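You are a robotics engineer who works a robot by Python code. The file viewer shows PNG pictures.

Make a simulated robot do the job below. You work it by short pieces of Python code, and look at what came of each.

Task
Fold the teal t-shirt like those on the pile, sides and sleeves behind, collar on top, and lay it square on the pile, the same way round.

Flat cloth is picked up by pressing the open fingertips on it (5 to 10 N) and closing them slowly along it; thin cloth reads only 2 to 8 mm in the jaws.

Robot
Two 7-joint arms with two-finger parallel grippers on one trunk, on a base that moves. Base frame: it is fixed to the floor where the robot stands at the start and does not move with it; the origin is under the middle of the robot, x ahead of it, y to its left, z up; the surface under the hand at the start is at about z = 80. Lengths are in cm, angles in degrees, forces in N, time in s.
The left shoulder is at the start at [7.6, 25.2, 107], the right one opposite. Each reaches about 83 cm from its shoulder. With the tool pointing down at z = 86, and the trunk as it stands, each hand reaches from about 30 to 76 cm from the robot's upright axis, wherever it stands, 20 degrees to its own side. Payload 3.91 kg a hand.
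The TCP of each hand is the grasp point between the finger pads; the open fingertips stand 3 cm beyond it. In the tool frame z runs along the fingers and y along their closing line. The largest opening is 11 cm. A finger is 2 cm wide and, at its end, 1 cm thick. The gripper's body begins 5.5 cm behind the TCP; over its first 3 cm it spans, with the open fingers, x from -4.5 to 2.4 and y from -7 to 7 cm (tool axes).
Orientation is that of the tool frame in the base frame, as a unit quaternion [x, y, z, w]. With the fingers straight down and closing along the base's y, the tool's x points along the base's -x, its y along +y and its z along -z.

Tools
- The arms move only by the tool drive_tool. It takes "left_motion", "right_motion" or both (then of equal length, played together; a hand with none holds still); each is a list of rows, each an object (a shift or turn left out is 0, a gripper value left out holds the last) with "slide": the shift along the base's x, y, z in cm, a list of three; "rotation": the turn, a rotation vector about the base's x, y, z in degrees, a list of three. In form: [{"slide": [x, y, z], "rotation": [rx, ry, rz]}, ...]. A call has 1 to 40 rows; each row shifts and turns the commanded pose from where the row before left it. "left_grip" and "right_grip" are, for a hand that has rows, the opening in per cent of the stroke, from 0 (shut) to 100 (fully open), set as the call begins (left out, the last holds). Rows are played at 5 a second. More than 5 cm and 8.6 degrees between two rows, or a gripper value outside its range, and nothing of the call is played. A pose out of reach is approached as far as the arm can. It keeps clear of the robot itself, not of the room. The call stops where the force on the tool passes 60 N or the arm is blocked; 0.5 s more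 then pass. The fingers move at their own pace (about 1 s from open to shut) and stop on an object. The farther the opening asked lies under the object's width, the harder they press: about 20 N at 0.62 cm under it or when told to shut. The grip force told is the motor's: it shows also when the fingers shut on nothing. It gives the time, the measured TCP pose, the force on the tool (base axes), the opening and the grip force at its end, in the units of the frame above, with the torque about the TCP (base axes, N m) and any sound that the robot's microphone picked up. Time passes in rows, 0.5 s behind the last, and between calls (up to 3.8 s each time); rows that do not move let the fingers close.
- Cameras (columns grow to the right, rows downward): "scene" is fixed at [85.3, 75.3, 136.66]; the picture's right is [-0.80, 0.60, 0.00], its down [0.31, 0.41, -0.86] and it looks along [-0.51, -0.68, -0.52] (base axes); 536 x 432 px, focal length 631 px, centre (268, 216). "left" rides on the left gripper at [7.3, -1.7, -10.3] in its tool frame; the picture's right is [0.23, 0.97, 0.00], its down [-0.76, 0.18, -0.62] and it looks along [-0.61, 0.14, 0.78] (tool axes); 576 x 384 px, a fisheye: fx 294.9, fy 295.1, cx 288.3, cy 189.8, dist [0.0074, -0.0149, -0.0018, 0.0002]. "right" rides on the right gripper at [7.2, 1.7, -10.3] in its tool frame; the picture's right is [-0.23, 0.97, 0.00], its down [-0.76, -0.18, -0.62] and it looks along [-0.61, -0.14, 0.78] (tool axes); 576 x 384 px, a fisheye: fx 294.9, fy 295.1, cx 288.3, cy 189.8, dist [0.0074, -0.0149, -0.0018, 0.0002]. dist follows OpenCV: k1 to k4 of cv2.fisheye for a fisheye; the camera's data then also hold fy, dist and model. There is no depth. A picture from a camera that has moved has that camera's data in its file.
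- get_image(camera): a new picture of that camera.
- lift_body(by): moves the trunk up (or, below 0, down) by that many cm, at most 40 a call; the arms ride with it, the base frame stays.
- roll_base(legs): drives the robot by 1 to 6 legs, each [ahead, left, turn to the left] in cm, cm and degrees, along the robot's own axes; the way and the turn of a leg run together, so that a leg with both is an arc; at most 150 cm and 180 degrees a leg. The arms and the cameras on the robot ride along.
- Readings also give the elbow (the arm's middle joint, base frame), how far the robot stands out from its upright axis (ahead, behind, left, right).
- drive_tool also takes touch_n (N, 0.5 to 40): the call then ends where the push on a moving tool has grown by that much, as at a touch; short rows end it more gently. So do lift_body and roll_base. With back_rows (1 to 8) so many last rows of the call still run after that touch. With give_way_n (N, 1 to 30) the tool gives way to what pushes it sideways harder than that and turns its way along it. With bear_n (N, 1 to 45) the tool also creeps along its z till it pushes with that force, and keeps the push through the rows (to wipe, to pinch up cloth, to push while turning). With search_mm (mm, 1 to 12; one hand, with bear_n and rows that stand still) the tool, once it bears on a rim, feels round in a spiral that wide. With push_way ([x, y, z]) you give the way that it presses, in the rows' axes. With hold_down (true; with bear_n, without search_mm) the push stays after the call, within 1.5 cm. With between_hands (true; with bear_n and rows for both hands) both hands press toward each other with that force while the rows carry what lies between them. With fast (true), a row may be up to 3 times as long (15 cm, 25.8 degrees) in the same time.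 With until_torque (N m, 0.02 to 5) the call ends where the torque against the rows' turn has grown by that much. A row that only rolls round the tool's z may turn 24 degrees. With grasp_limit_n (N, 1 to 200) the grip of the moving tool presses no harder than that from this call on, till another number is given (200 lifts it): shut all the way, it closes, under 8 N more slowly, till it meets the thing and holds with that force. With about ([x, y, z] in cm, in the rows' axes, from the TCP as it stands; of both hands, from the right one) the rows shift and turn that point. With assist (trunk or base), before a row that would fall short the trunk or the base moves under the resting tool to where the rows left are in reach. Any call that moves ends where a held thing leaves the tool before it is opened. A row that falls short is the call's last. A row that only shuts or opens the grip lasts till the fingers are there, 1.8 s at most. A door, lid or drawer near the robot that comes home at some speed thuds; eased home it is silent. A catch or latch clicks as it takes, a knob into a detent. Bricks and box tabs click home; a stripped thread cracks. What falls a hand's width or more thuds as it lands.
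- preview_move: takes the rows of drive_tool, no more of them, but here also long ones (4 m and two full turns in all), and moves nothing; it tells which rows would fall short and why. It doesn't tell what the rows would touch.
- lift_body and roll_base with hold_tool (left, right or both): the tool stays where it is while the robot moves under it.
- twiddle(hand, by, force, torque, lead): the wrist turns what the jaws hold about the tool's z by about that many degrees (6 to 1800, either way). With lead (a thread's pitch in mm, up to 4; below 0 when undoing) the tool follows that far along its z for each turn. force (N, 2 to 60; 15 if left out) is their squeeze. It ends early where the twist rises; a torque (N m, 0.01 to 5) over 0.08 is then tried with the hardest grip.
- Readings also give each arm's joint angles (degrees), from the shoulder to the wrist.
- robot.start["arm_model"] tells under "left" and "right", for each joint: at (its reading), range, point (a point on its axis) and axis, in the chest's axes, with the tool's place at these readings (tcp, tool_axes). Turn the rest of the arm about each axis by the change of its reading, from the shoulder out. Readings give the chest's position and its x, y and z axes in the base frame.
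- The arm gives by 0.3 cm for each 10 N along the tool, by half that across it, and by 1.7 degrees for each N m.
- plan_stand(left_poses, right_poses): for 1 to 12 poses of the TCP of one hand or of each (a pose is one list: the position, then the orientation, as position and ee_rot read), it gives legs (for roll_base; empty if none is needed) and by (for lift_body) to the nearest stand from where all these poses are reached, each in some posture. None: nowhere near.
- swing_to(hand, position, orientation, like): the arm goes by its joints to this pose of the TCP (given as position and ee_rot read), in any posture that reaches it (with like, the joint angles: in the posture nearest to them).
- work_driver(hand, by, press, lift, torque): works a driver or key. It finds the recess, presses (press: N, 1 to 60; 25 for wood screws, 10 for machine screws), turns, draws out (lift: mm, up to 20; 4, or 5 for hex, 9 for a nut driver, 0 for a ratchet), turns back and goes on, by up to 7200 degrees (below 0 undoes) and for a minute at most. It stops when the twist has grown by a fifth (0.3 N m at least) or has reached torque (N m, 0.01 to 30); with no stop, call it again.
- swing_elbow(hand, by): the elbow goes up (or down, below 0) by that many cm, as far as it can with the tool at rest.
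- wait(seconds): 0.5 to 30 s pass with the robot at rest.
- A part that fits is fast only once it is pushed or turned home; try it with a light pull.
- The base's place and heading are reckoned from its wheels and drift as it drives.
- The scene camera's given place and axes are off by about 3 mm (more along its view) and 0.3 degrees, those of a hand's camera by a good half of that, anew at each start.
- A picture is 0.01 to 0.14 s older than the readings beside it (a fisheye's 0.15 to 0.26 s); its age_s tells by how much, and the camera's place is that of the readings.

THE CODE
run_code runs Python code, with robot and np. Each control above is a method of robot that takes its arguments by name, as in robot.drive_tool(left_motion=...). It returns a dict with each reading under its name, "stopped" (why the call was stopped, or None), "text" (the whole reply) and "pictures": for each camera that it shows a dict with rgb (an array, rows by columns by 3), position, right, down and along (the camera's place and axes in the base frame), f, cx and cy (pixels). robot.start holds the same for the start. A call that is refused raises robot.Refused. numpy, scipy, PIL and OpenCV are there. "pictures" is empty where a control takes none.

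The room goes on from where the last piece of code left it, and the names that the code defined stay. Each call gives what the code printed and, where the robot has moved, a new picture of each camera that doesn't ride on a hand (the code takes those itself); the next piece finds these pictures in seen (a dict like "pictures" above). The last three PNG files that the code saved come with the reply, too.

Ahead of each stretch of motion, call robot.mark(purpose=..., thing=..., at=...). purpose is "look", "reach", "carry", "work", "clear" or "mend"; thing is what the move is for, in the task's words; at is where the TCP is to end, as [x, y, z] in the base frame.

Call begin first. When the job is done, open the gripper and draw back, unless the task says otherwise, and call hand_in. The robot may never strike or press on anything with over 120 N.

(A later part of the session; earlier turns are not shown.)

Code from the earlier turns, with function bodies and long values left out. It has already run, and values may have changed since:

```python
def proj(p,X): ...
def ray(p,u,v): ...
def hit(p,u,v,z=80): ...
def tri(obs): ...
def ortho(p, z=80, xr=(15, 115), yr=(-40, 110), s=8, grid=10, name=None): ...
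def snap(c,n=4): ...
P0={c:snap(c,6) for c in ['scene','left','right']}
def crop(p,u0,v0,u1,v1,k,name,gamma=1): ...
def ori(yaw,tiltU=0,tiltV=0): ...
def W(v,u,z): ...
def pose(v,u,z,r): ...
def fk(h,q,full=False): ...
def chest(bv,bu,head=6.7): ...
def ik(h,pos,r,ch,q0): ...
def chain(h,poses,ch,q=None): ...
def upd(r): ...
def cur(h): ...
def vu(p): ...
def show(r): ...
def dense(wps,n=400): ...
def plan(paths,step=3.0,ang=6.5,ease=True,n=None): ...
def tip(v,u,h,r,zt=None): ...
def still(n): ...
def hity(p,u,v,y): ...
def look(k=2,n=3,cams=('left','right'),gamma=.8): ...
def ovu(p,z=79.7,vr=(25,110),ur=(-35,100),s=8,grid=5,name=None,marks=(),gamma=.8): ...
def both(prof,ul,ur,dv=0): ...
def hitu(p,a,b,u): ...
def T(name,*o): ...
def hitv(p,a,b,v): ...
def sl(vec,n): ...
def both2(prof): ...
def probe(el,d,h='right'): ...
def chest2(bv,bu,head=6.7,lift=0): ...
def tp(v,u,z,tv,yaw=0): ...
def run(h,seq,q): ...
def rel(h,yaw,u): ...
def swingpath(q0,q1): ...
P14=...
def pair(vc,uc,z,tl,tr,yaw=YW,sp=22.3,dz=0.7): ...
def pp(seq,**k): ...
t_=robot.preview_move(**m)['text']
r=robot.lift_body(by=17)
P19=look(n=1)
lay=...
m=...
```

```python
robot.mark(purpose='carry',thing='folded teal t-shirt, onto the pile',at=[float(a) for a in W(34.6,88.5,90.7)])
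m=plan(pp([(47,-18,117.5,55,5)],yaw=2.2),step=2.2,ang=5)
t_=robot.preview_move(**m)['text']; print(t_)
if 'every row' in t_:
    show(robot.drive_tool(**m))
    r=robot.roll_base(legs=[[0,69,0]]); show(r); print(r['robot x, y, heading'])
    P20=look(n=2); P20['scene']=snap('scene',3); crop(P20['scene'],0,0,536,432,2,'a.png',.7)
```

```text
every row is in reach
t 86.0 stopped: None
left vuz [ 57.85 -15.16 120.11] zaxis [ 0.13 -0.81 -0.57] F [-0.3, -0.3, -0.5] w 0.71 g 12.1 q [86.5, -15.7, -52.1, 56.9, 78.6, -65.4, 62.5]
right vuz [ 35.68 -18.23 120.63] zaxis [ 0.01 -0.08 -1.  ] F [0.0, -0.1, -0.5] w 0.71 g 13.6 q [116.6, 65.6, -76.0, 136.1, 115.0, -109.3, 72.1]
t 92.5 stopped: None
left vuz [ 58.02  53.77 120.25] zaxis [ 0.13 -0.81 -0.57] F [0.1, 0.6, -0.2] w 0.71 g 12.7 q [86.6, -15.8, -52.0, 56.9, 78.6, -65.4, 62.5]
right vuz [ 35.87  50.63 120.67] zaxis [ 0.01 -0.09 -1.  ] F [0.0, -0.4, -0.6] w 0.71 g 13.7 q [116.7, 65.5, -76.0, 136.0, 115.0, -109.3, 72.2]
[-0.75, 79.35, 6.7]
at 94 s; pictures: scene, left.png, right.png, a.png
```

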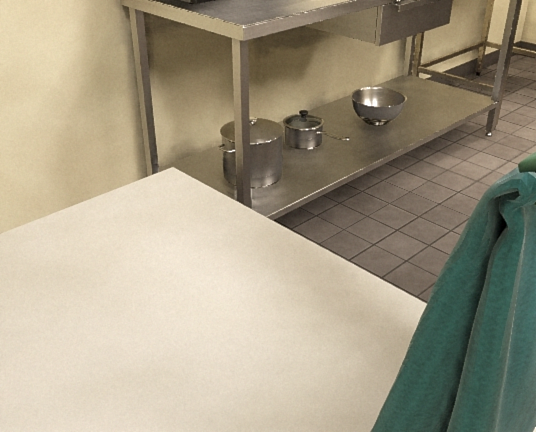

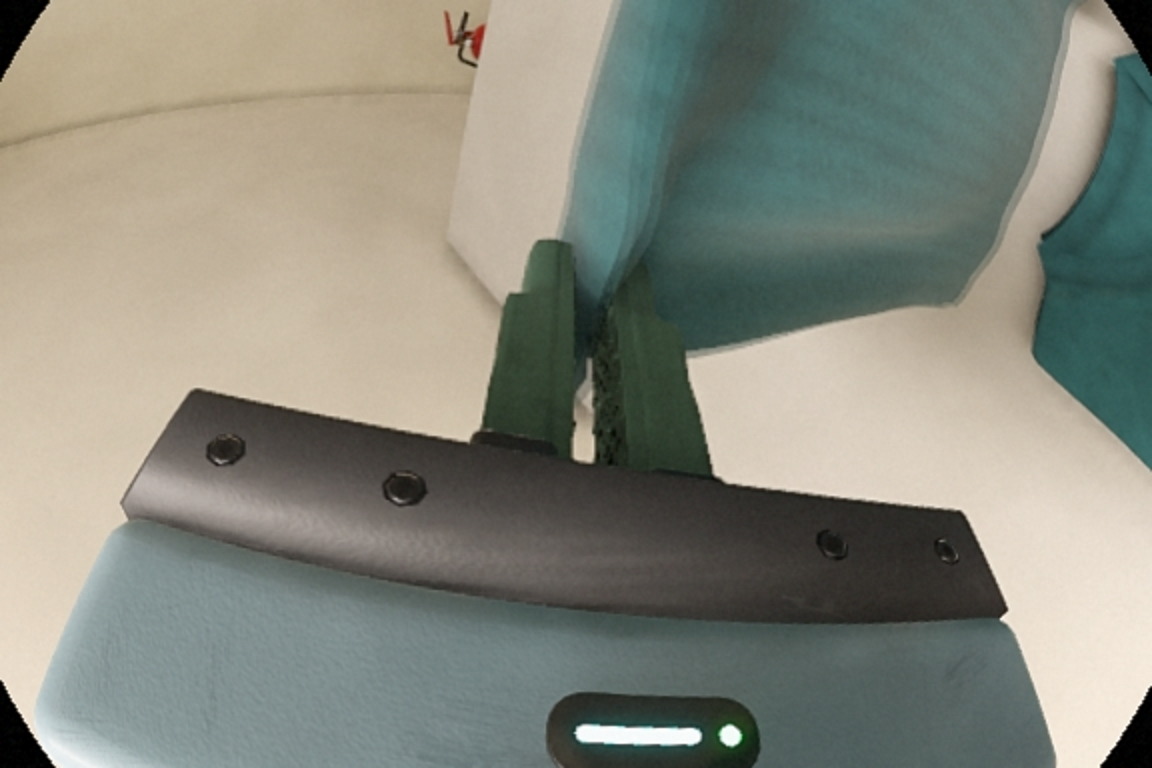

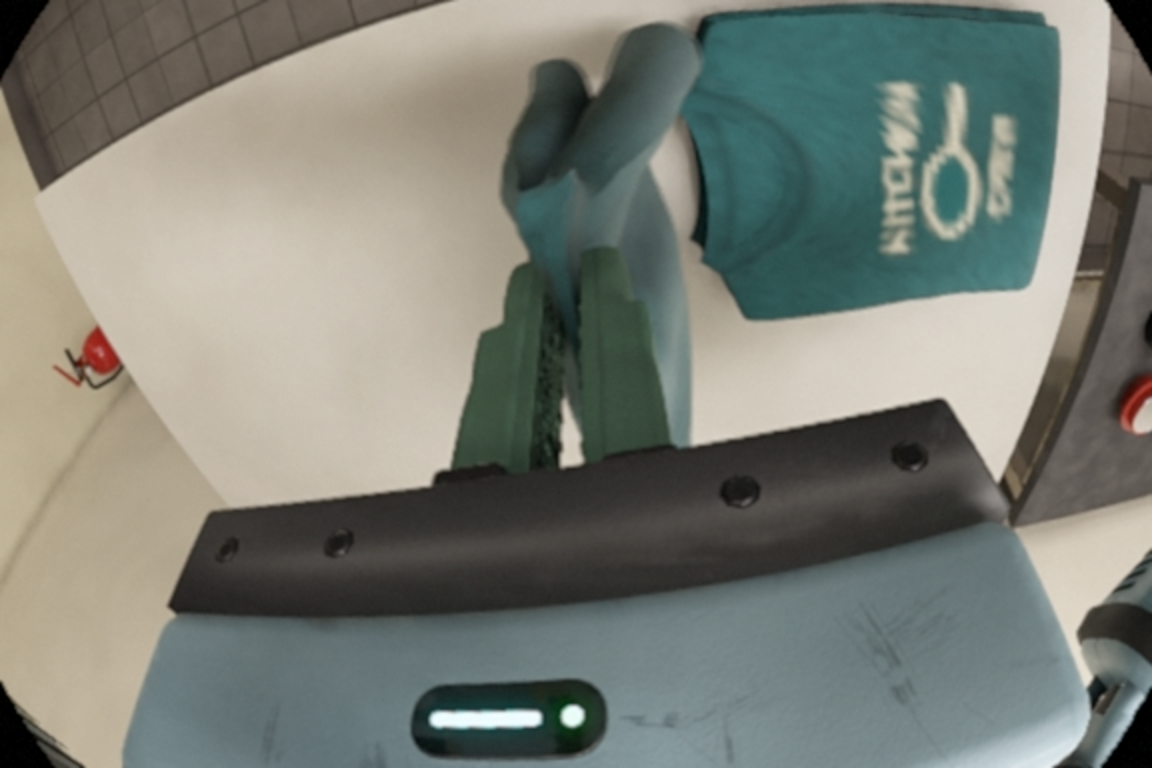

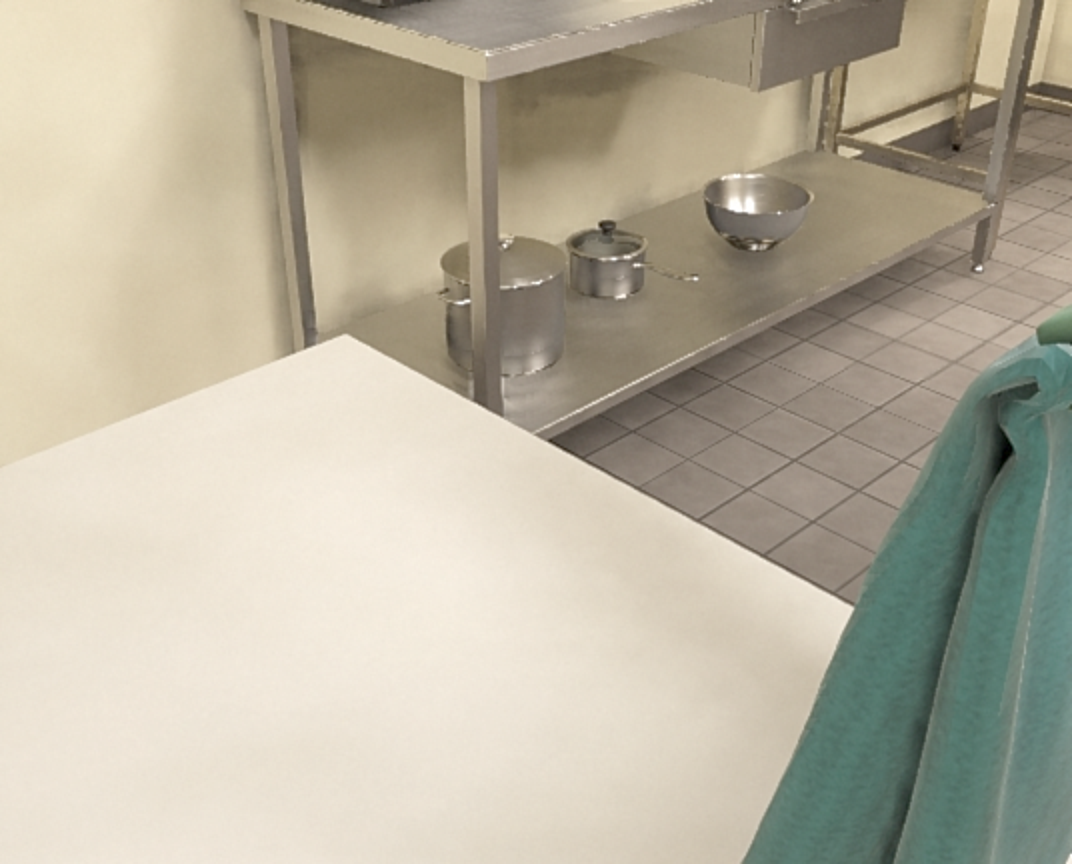

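```python
P20=look(n=3)
ovu(P20['right'],z=85.7,vr=(25,70),ur=(45,108),s=17,name='a.png')
ovu(P20['left'],z=85.7,vr=(30,70),ur=(45,85),s=17,name='b.png')
R_=P20['right']
for z in (85,85.7,86.4):
    print(z,[vu(hit(R_,a/2,b/2,z))[:2] for a,b in [(712,25),(1058,30),(1029,287),(747,319),(703,262)]])
T('shF',(R_,747,319),(P20['left'],1033,353))
T('neckF',(R_,703,262),(P20['left'],1038,245))
print('table edge',[vu(hit(R_,a/2,b/2,79.7))[:2] for a,b in [(37,195),(250,68),(450,2),(1108,20),(1085,230),(1005,480)]])
print('left shF',vu(hit(P20['left'],1033/2,353/2,86.1)),'neckF',vu(hit(P20['left'],1038/2,245/2,84.65)),'neckN',vu(hit(P20['left'],1116/2,57/2,84.5)))
```

```text
85 [array([33.32, 58.06]), array([32.46, 89.52]), array([58.72, 90.  ]), array([60.01, 59.15]), array([53.55, 55.39])]
85.7 [array([33.25, 57.98]), array([32.4 , 88.96]), array([58.26, 89.44]), array([59.53, 59.05]), array([53.16, 55.35])]
86.4 [array([33.18, 57.9 ]), array([32.34, 88.4 ]), array([57.8 , 88.87]), array([59.05, 58.96]), array([52.78, 55.31])]
shF [61.49 59.52 82.8 ] [0.07 0.07]
neckF [55.06 55.5  82.27] [0.05 0.05]
table edge [array([ 28.21, -28.11]), array([27.59, 16.36]), array([28.03, 37.63]), array([ 30.6 , 101.27]), array([ 54.92, 101.29]), array([ 96.7, 102. ])]
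left shF [60.65 59.68 86.1 ] neckF [54.83 55.73 84.65] neckN [40.15 54.86 84.5 ]
at 94 s; pictures: right.png, a.png, b.png
```

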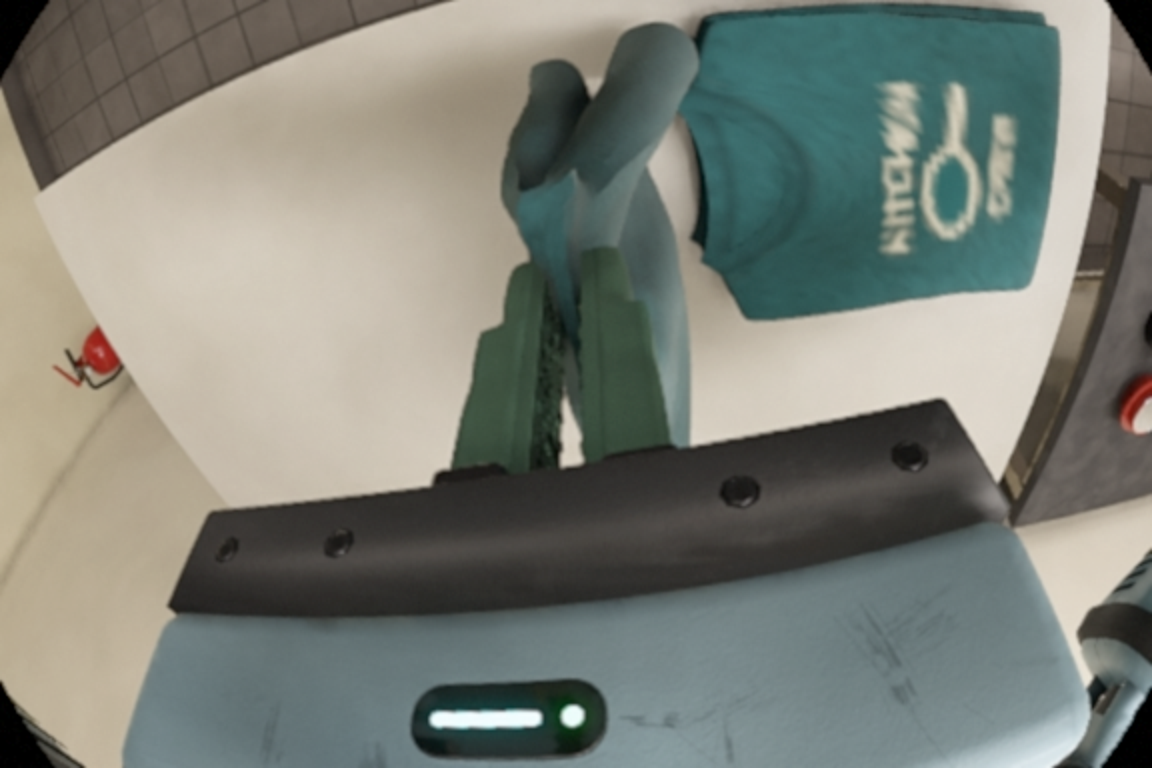

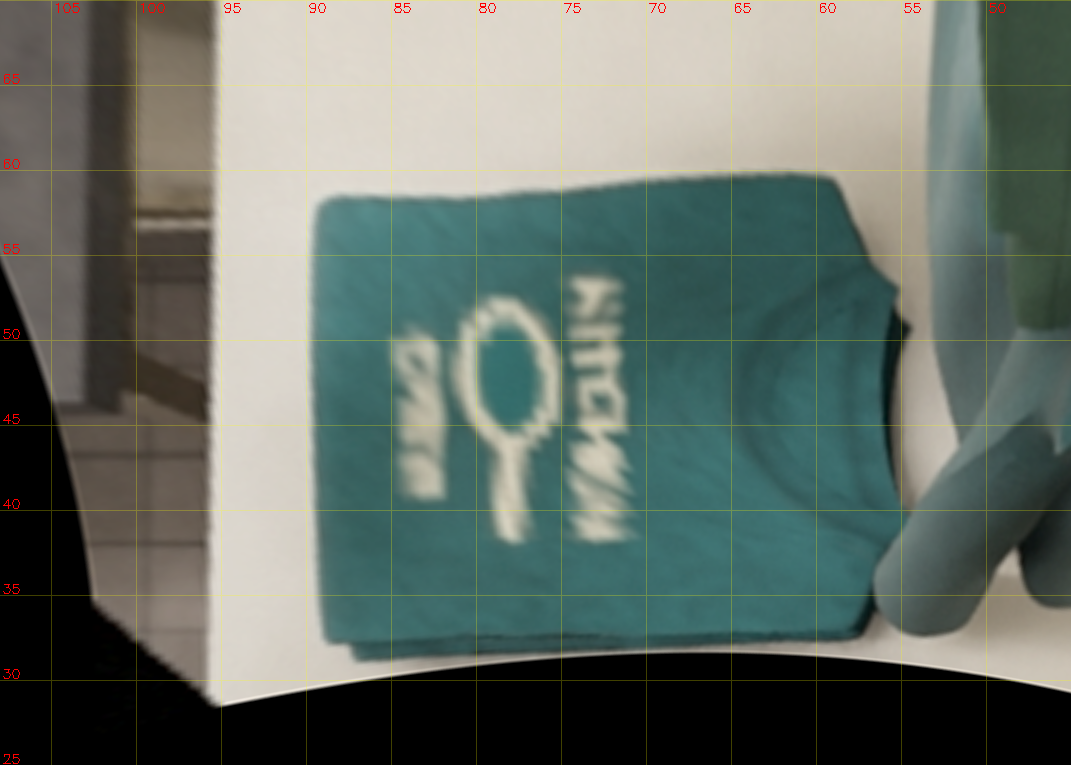

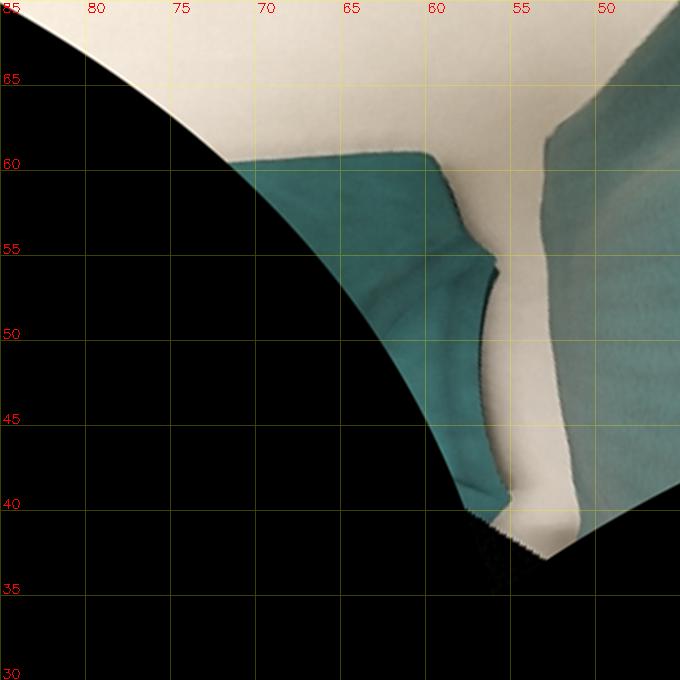

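```python
lay1=[(47,54,115,54,6),(46.9,58,112.8,52,8),(46.7,64,108.8,48,10),(46.3,73.5,101.3,40,14),(46.0,80.2,95.3,32,17)]
lay2=[(45.9,83.5,92,28,19),(45.8,86.6,89,25,20),(45.75,87.7,87.3,23,21)]
m=plan(pp(lay1+lay2+[(45.7,89.5,90.5,20,17)],yaw=2.0),step=2.5,ang=5); t_=robot.preview_move(**m)['text']; print(t_)
if 'every row' in t_:
    m=plan(pp(lay1,yaw=2.0),step=1.7,ang=4)
    show(robot.drive_tool(**m))
    P21=look(n=2)
```

```text
every row is in reach
t 99.5 stopped: None
left vuz [57.1  82.01 98.53] zaxis [ 0.08 -0.52 -0.85] F [0.0, -0.5, 0.2] w 0.71 g 12.1 q [65.6, 23.5, -58.4, 90.2, 75.8, -77.4, 56.1]
right vuz [34.85 80.48 98.15] zaxis [ 0.04 -0.29 -0.96] F [0.3, -0.9, 0.0] w 0.71 g 14.2 q [95.3, -0.5, -101.9, 109.8, 87.3, -96.2, 109.6]
at 100 s; pictures: scene, left.png, right.png
```

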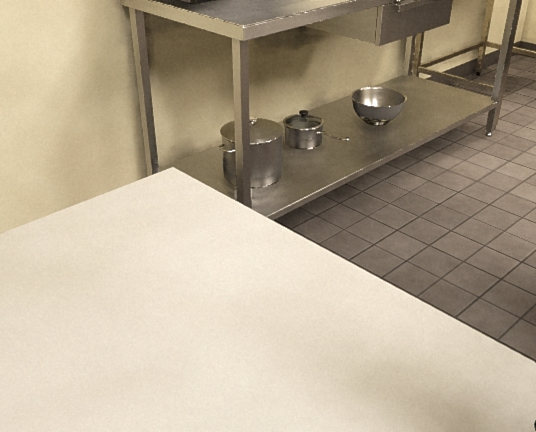

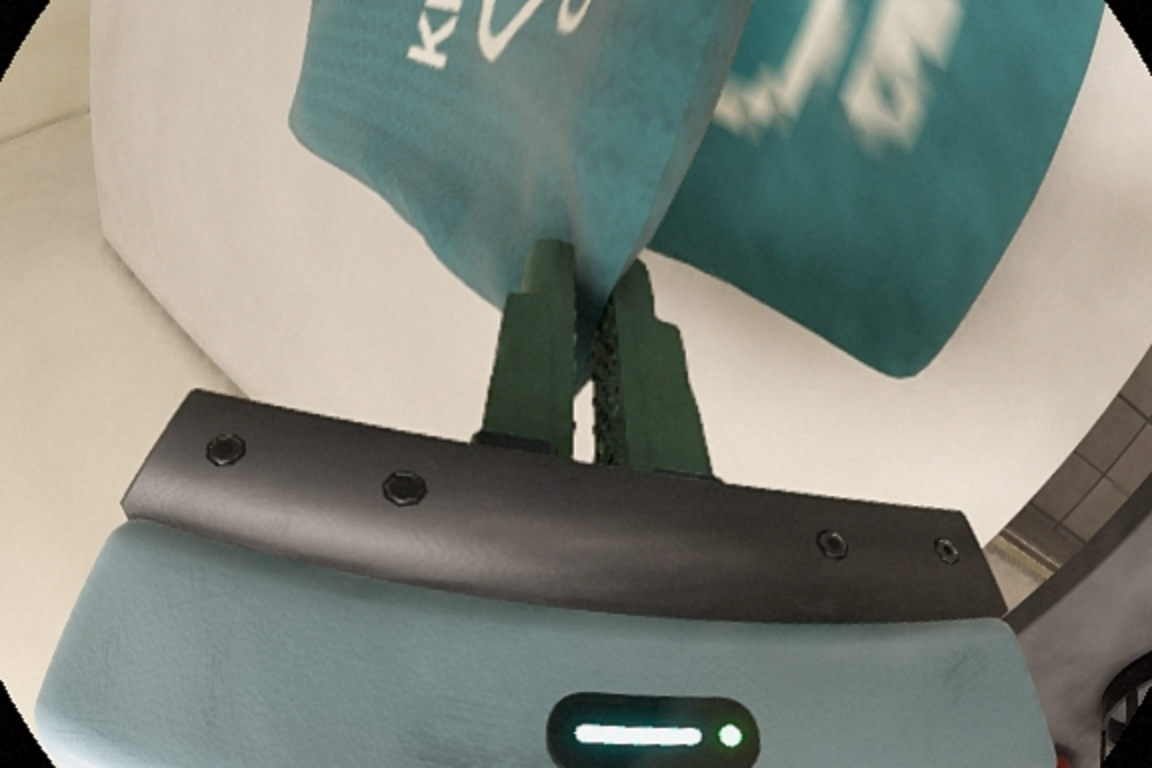

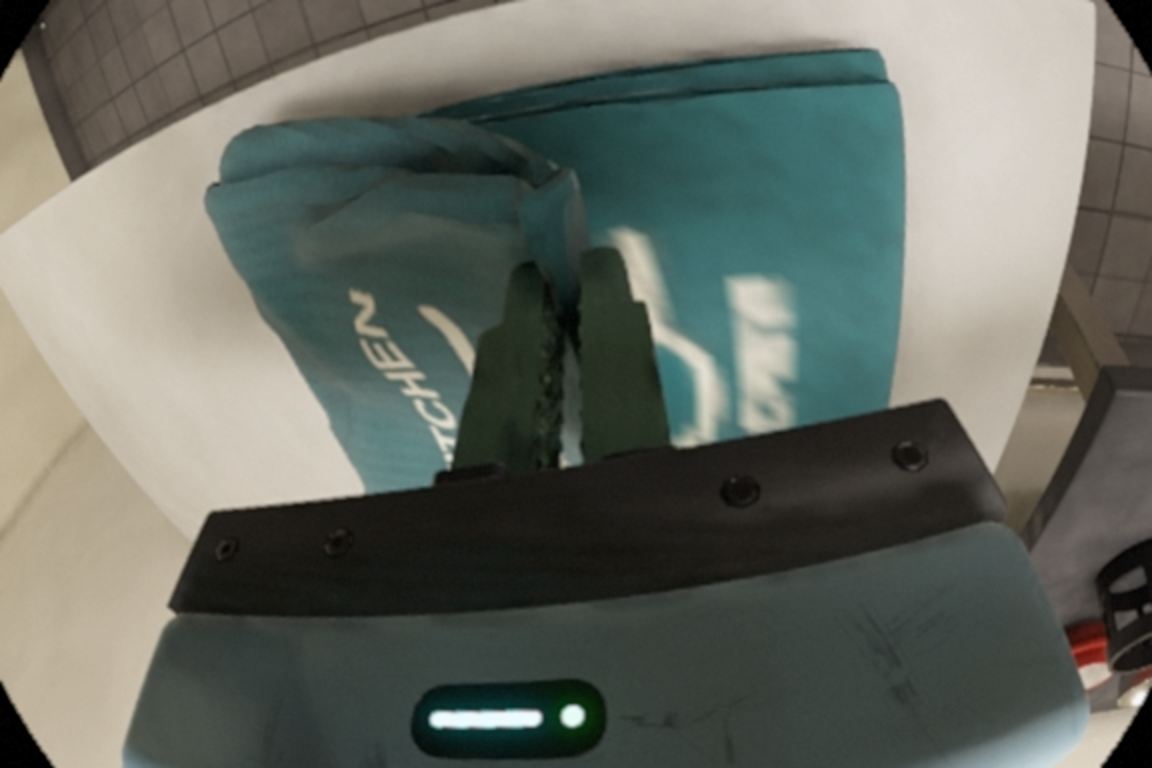

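```python
T('pile near fold corner R',(P20['right'],1057,29),(P21['right'],895,86))
T('CREW W R',(P20['right'],1016,117),(P21['right'],785,279))
T('handle R',(P20['right'],956,84),(P21['right'],622,230))
T('pile far fold corner L',(P14['left'],1097,303),(P0['left'],1107,383),(P21['left'],908,377))
for z in (86,87.5,89): print(z,'far shoulder',vu(hit(P21['left'],291/2,125/2,z+.7)),'near shoulder',vu(hit(P21['right'],208/2,195/2,z)),'hem corner',vu(hit(P21['right'],235/2,138/2,z-1)))
ovu(P21['right'],z=85.5,vr=(25,65),ur=(42,98),s=19,name='a.png')
ovu(P21['left'],z=86,vr=(40,70),ur=(42,98),s=19,name='b.png')
crop(P21['right'],90,30,320,250,5,'c.png',.6)
```

```text
pile near fold corner R [32.41 89.49 84.88] [0.01 0.01]
CREW W R [40.99 84.98 84.95] [0.02 0.02]
handle R [38.26 78.1  85.42] [0.02 0.02]
pile far fold corner L [58.75 90.67 86.26] [0.28 0.2  0.08]
86 far shoulder [62.25 53.85 86.7 ] near shoulder [32.91 54.01 86.  ] hem corner [30.33 57.3  85.  ]
87.5 far shoulder [61.36 56.08 88.2 ] near shoulder [32.53 56.15 87.5 ] hem corner [30.14 59.13 86.5 ]
89 far shoulder [60.48 58.31 89.7 ] near shoulder [32.15 58.3  89.  ] hem corner [29.95 60.96 88.  ]
at 100 s; pictures: a.png, b.png, c.png
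```

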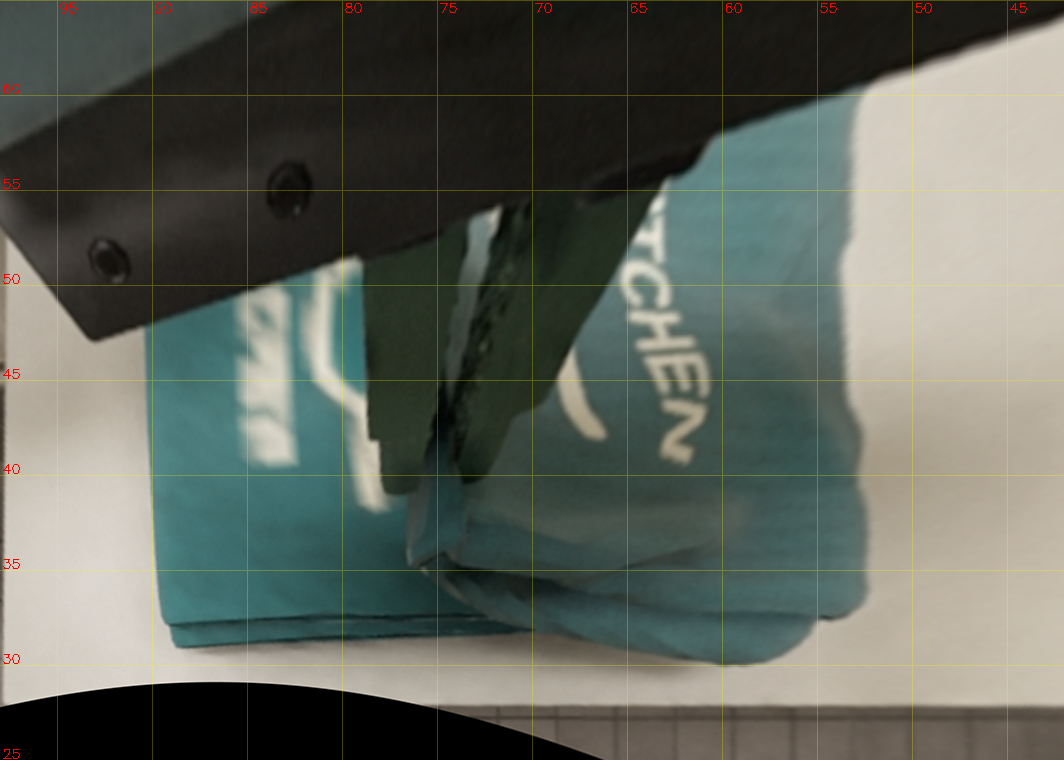

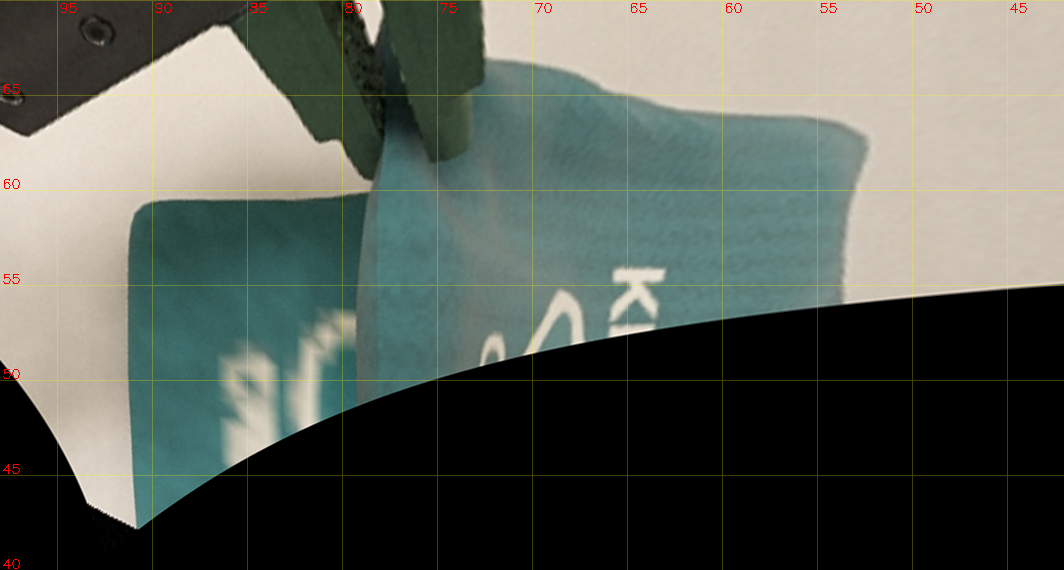

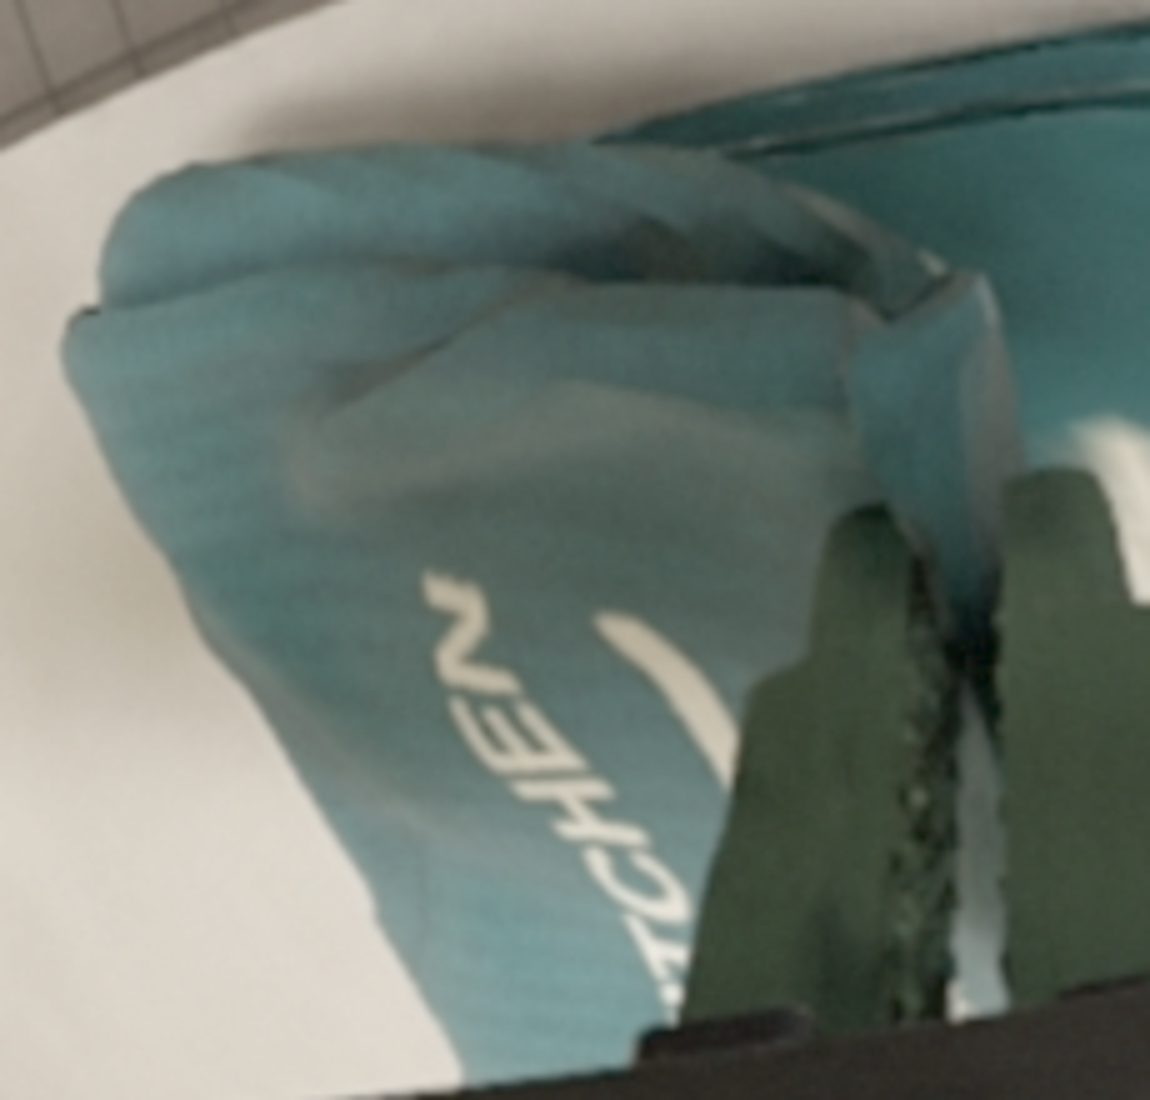

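```python
lay2=[(45.95,84.3,92.3,28,17),(45.9,87.6,89.4,24,17),(45.9,89.0,87.3,23,17)]
m=plan(pp(lay2+[(45.9,90.2,90.5,20,12),(45.9,89,96,10,0)],yaw=2.5,dz=.9),step=2.5,ang=5); t_=robot.preview_move(**m)['text']; print(t_)
if 'every row' in t_:
    m=plan(pp(lay2,yaw=2.5,dz=.9),step=1.3,ang=4)
    show(robot.drive_tool(**m))
    P22=look(n=2)
```

```text
every row is in reach
t 102.4 stopped: None
left vuz [56.95 90.66 90.93] zaxis [ 0.06 -0.38 -0.92] F [-0.4, -0.9, 0.0] w 0.71 g 12.4 q [61.6, 31.5, -62.0, 88.6, 72.7, -76.6, 48.6]
right vuz [34.64 89.37 90.12] zaxis [ 0.05 -0.29 -0.96] F [0.4, -1.2, 0.7] w 0.71 g 14.2 q [86.5, -16.9, -108.7, 85.8, 81.8, -91.4, 103.3]
at 103 s; pictures: scene, left.png, right.png
```

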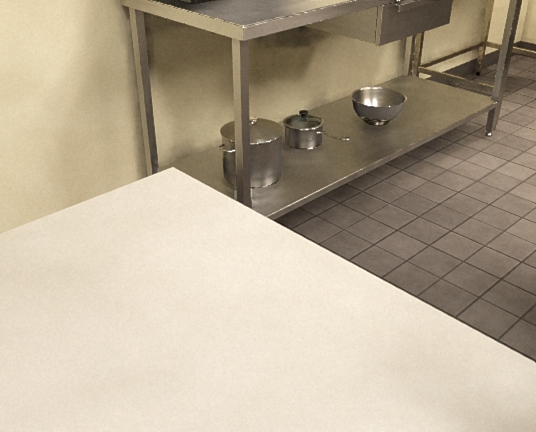

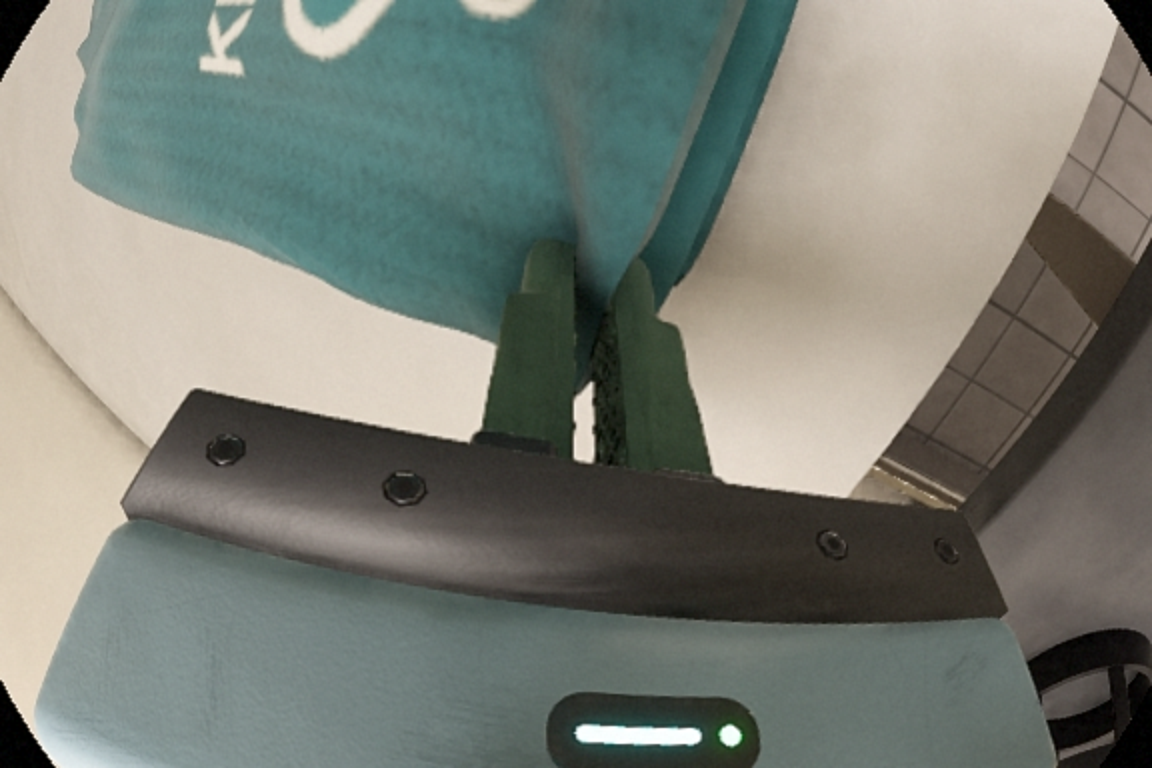

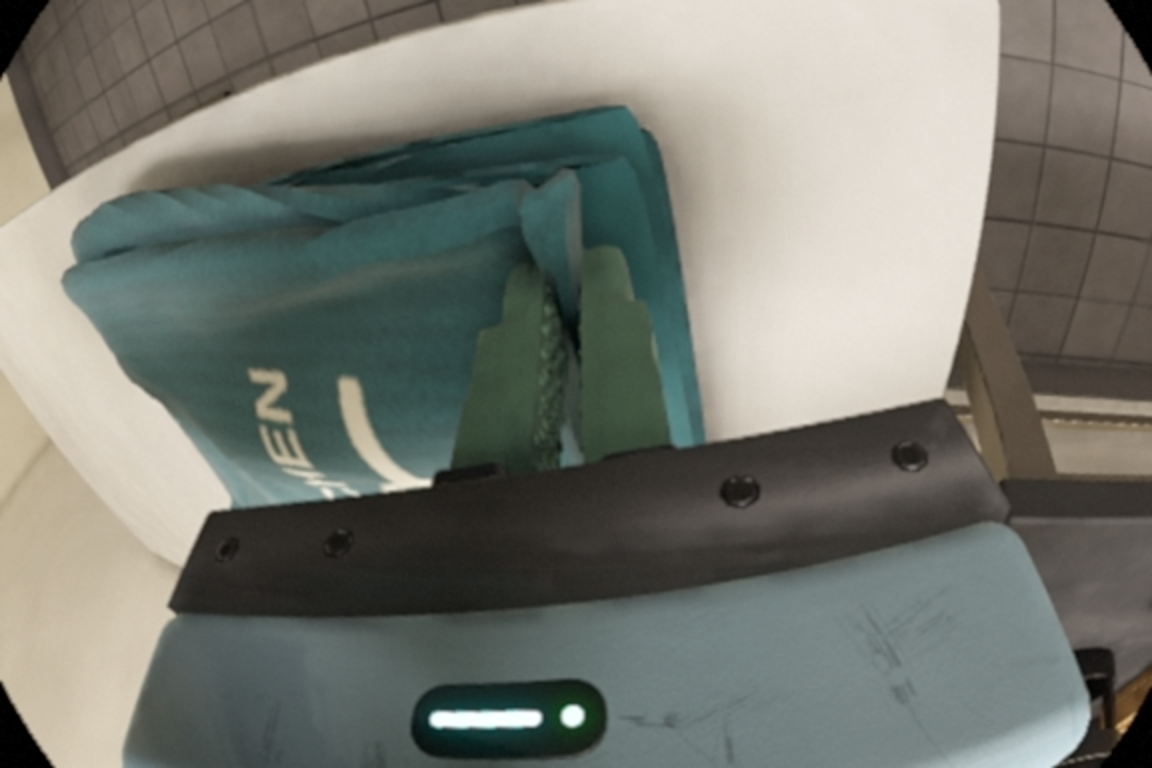

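```python
pile=[(32.4,89.6),(58.8,90.7),(60.7,59.7),(54.8,55.7),(40.1,54.9),(33.2,58.3)]
ovu(P22['right'],z=87.3,vr=(25,65),ur=(45,98),s=19,name='a.png',marks=pile)
ovu(P22['left'],z=88.3,vr=(40,70),ur=(45,98),s=19,name='b.png',marks=pile)
T('pile near fold corner',(P20['right'],1057,29),(P21['right'],895,86),(P22['right'],624,158))
T('2nd near fold corner',(P20['right'],1043,13),(P21['right'],877,49),(P22['right'],626,107))
crop(P22['right'],20,40,370,260,3,'c.png',.6)
```

```text
pile near fold corner [32.39 89.56 84.74] [0.04 0.06 0.07]
2nd near fold corner [31.33 89.29 82.84] [0.06 0.1  0.08]
at 103 s; pictures: a.png, b.png, c.png
```

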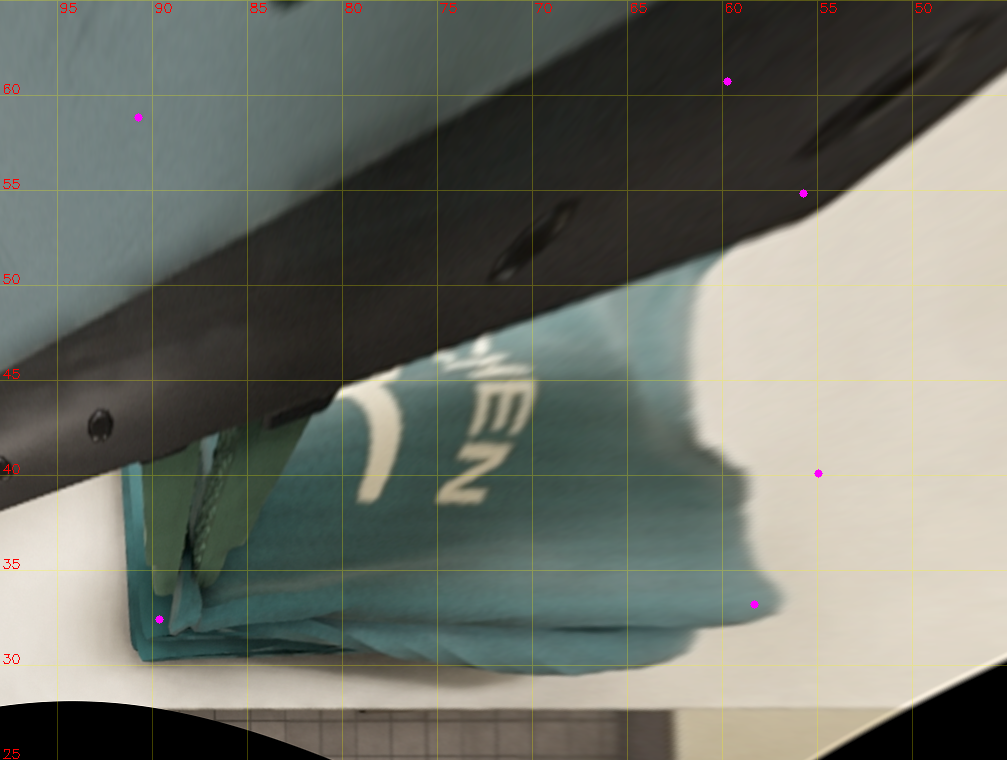

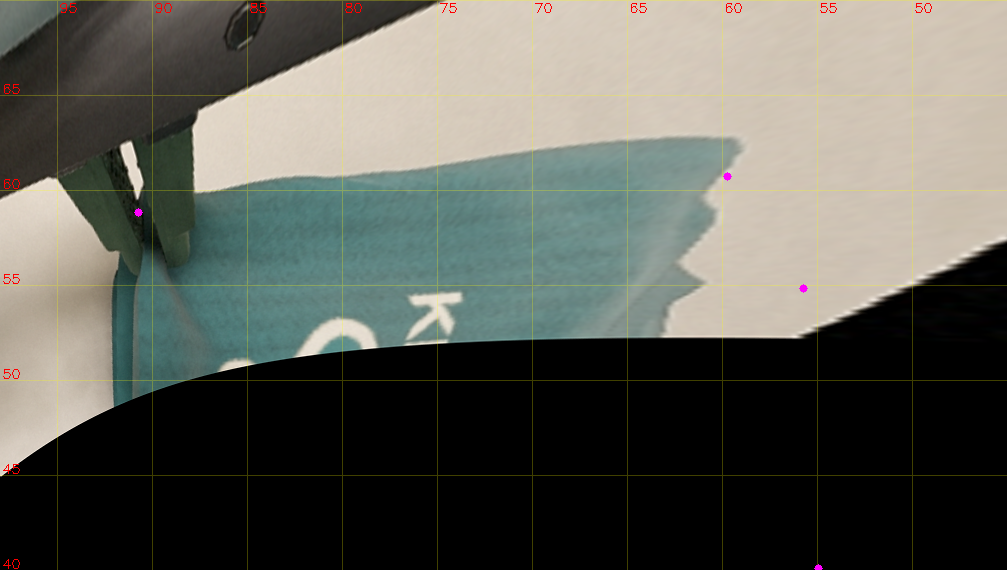

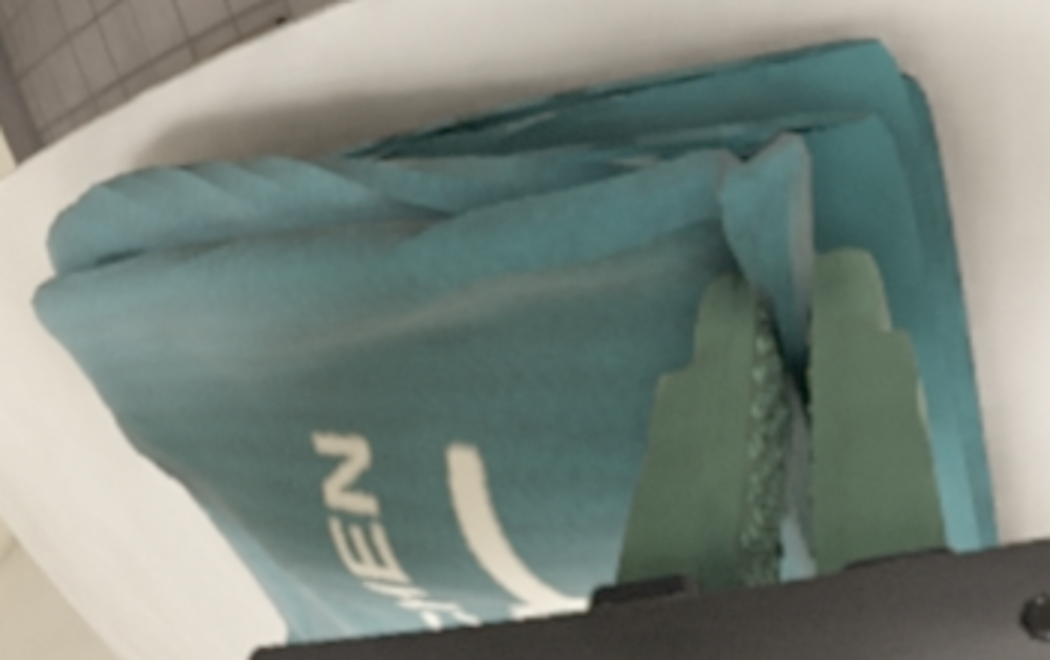

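```python
robot.mark(purpose='clear',thing='folded teal t-shirt on the pile',at=[float(a) for a in W(36,70,113)])
paths=pp([(45.9,90.2,90.3,20,12),(45.9,89.5,96,10,2)],yaw=2.5,dz=.9)
paths['left'].append(tp(56,88,110,10)); paths['right'].append(tp(35,70,110,0))
m=plan(paths,step=2.8,ang=6); m={k:still(3)+v for k,v in m.items()}
t_=robot.preview_move(**m)['text']; print(t_)
if 'every row' in t_:
    show(robot.drive_tool(**m,left_grip=28,right_grip=28))
    P23=look(n=3)
    ovu(P23['right'],z=86.8,vr=(25,68),ur=(45,98),s=19,name='a.png',marks=pile)
```

```text
every row is in reach
t 111.3 stopped: None
left vuz [ 56.    88.52 113.01] zaxis [ 0.02 -0.17 -0.98] F [0.1, 0.3, -0.6] w 3.11 g 0.2 q [90.9, 26.9, -66.3, 93.7, 87.4, -100.8, 64.9]
right vuz [ 35.04  70.03 113.01] zaxis [ 0. -0. -1.] F [0.3, -0.2, 0.1] w 3.13 g 0.0 q [104.1, 29.2, -79.5, 133.5, 101.6, -96.5, 105.6]
at 111 s; pictures: scene, left.png, right.png, a.png
```

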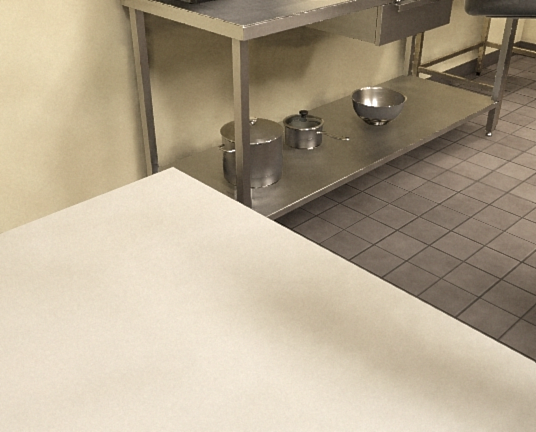

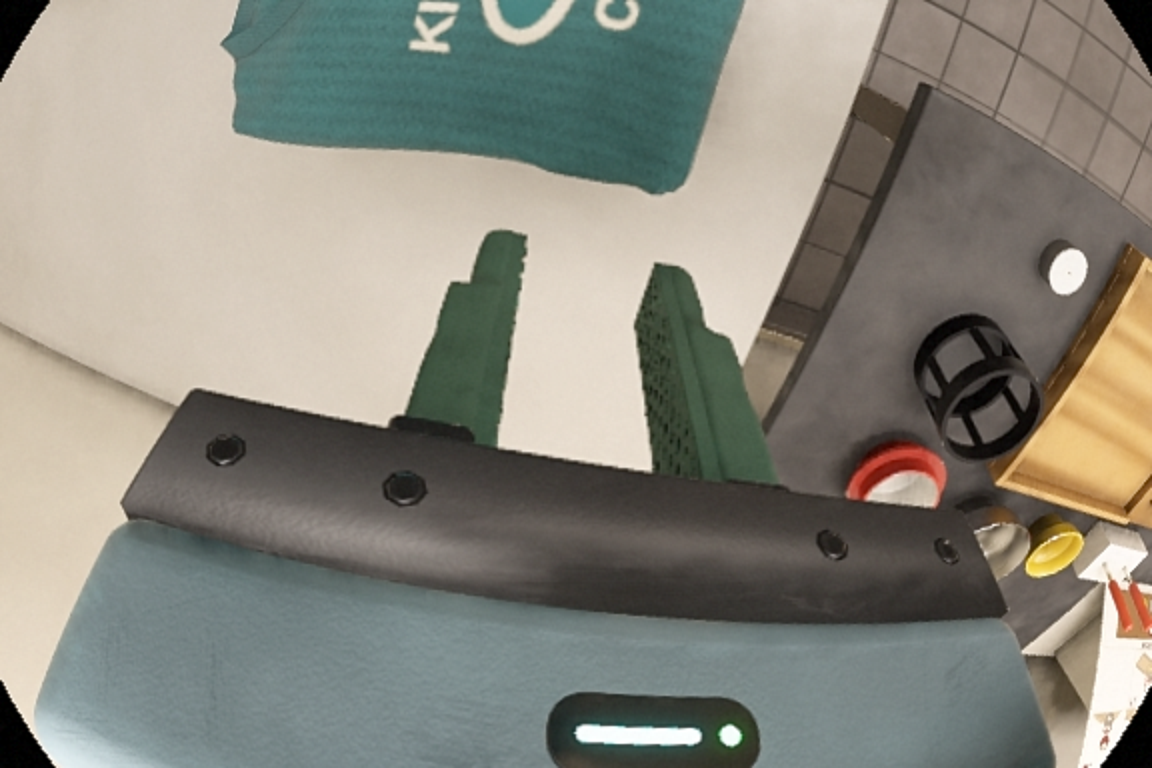

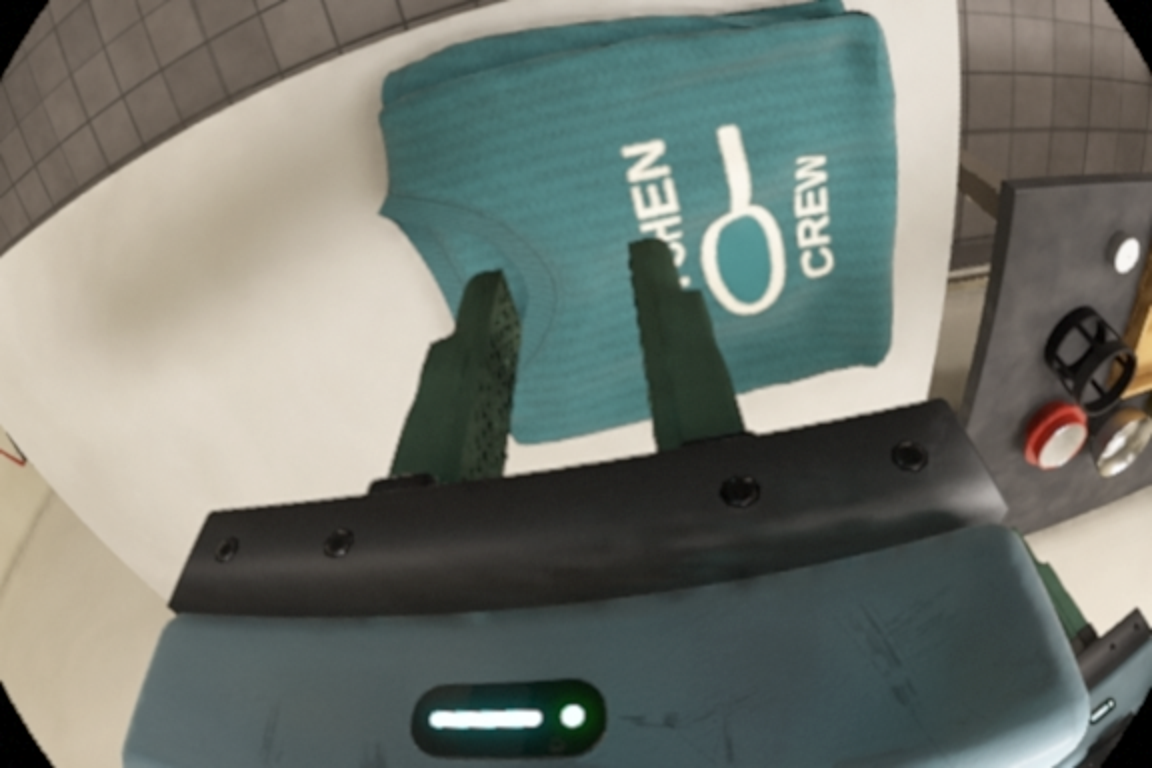

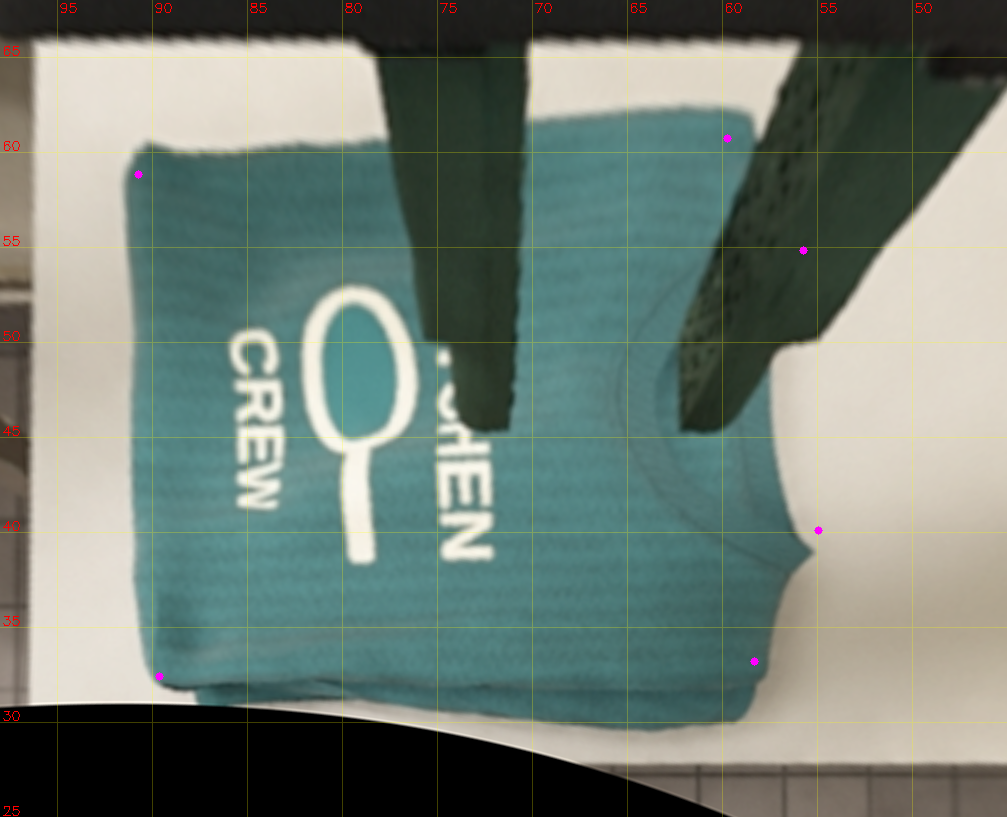

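```python
T('N top',(P22['right'],249,370),(P23['right'],622,147))
T('handle',(P22['right'],348,376),(P23['right'],728,125))
T('near shoulder',(P22['right'],64,280),(P23['right'],379,116))
T('hem corner',(P22['right'],80,222),(P23['right'],388,73))
T('K',(P22['left'],200,70),(P23['left'],410,50))
T('far shoulder',(P22['left'],72,174),(P23['left'],234,130))
T('far neck',(P22['left'],77,52),(P23['left'],221,43))
T('far fold corner',(P23['left'],662,194),(P23['right'],876,366))
T('far shoulder LR',(P23['left'],234,130),(P23['right'],515,441))
T('C LR',(P23['left'],617,28),(P23['right'],818,279))
ovu(P23['left'],z=88,vr=(45,68),ur=(45,98),s=19,name='a.png',marks=pile)
crop(P23['right'],170,0,470,130,4,'b.png',.7)
```

```text
N top [38.72 72.22 86.98] [0.16 0.16]
handle [38.29 79.   87.46] [0.1 0.1]
near shoulder [32.6  57.97 87.31] [0.13 0.13]
hem corner [30.29 58.63 84.87] [0.14 0.14]
K [54.9  72.76 87.6 ] [0.02 0.02]
far shoulder [62.54 58.8  88.11] [0.11 0.11]
far neck [56.12 55.16 85.87] [0.01 0.01]
far fold corner [60.61 90.51 86.57] [0.13 0.13]
far shoulder LR [62.78 57.72 86.2 ] [0.51 0.51]
C LR [51.06 84.96 86.48] [0.15 0.15]
at 111 s; pictures: a.png, b.png
```

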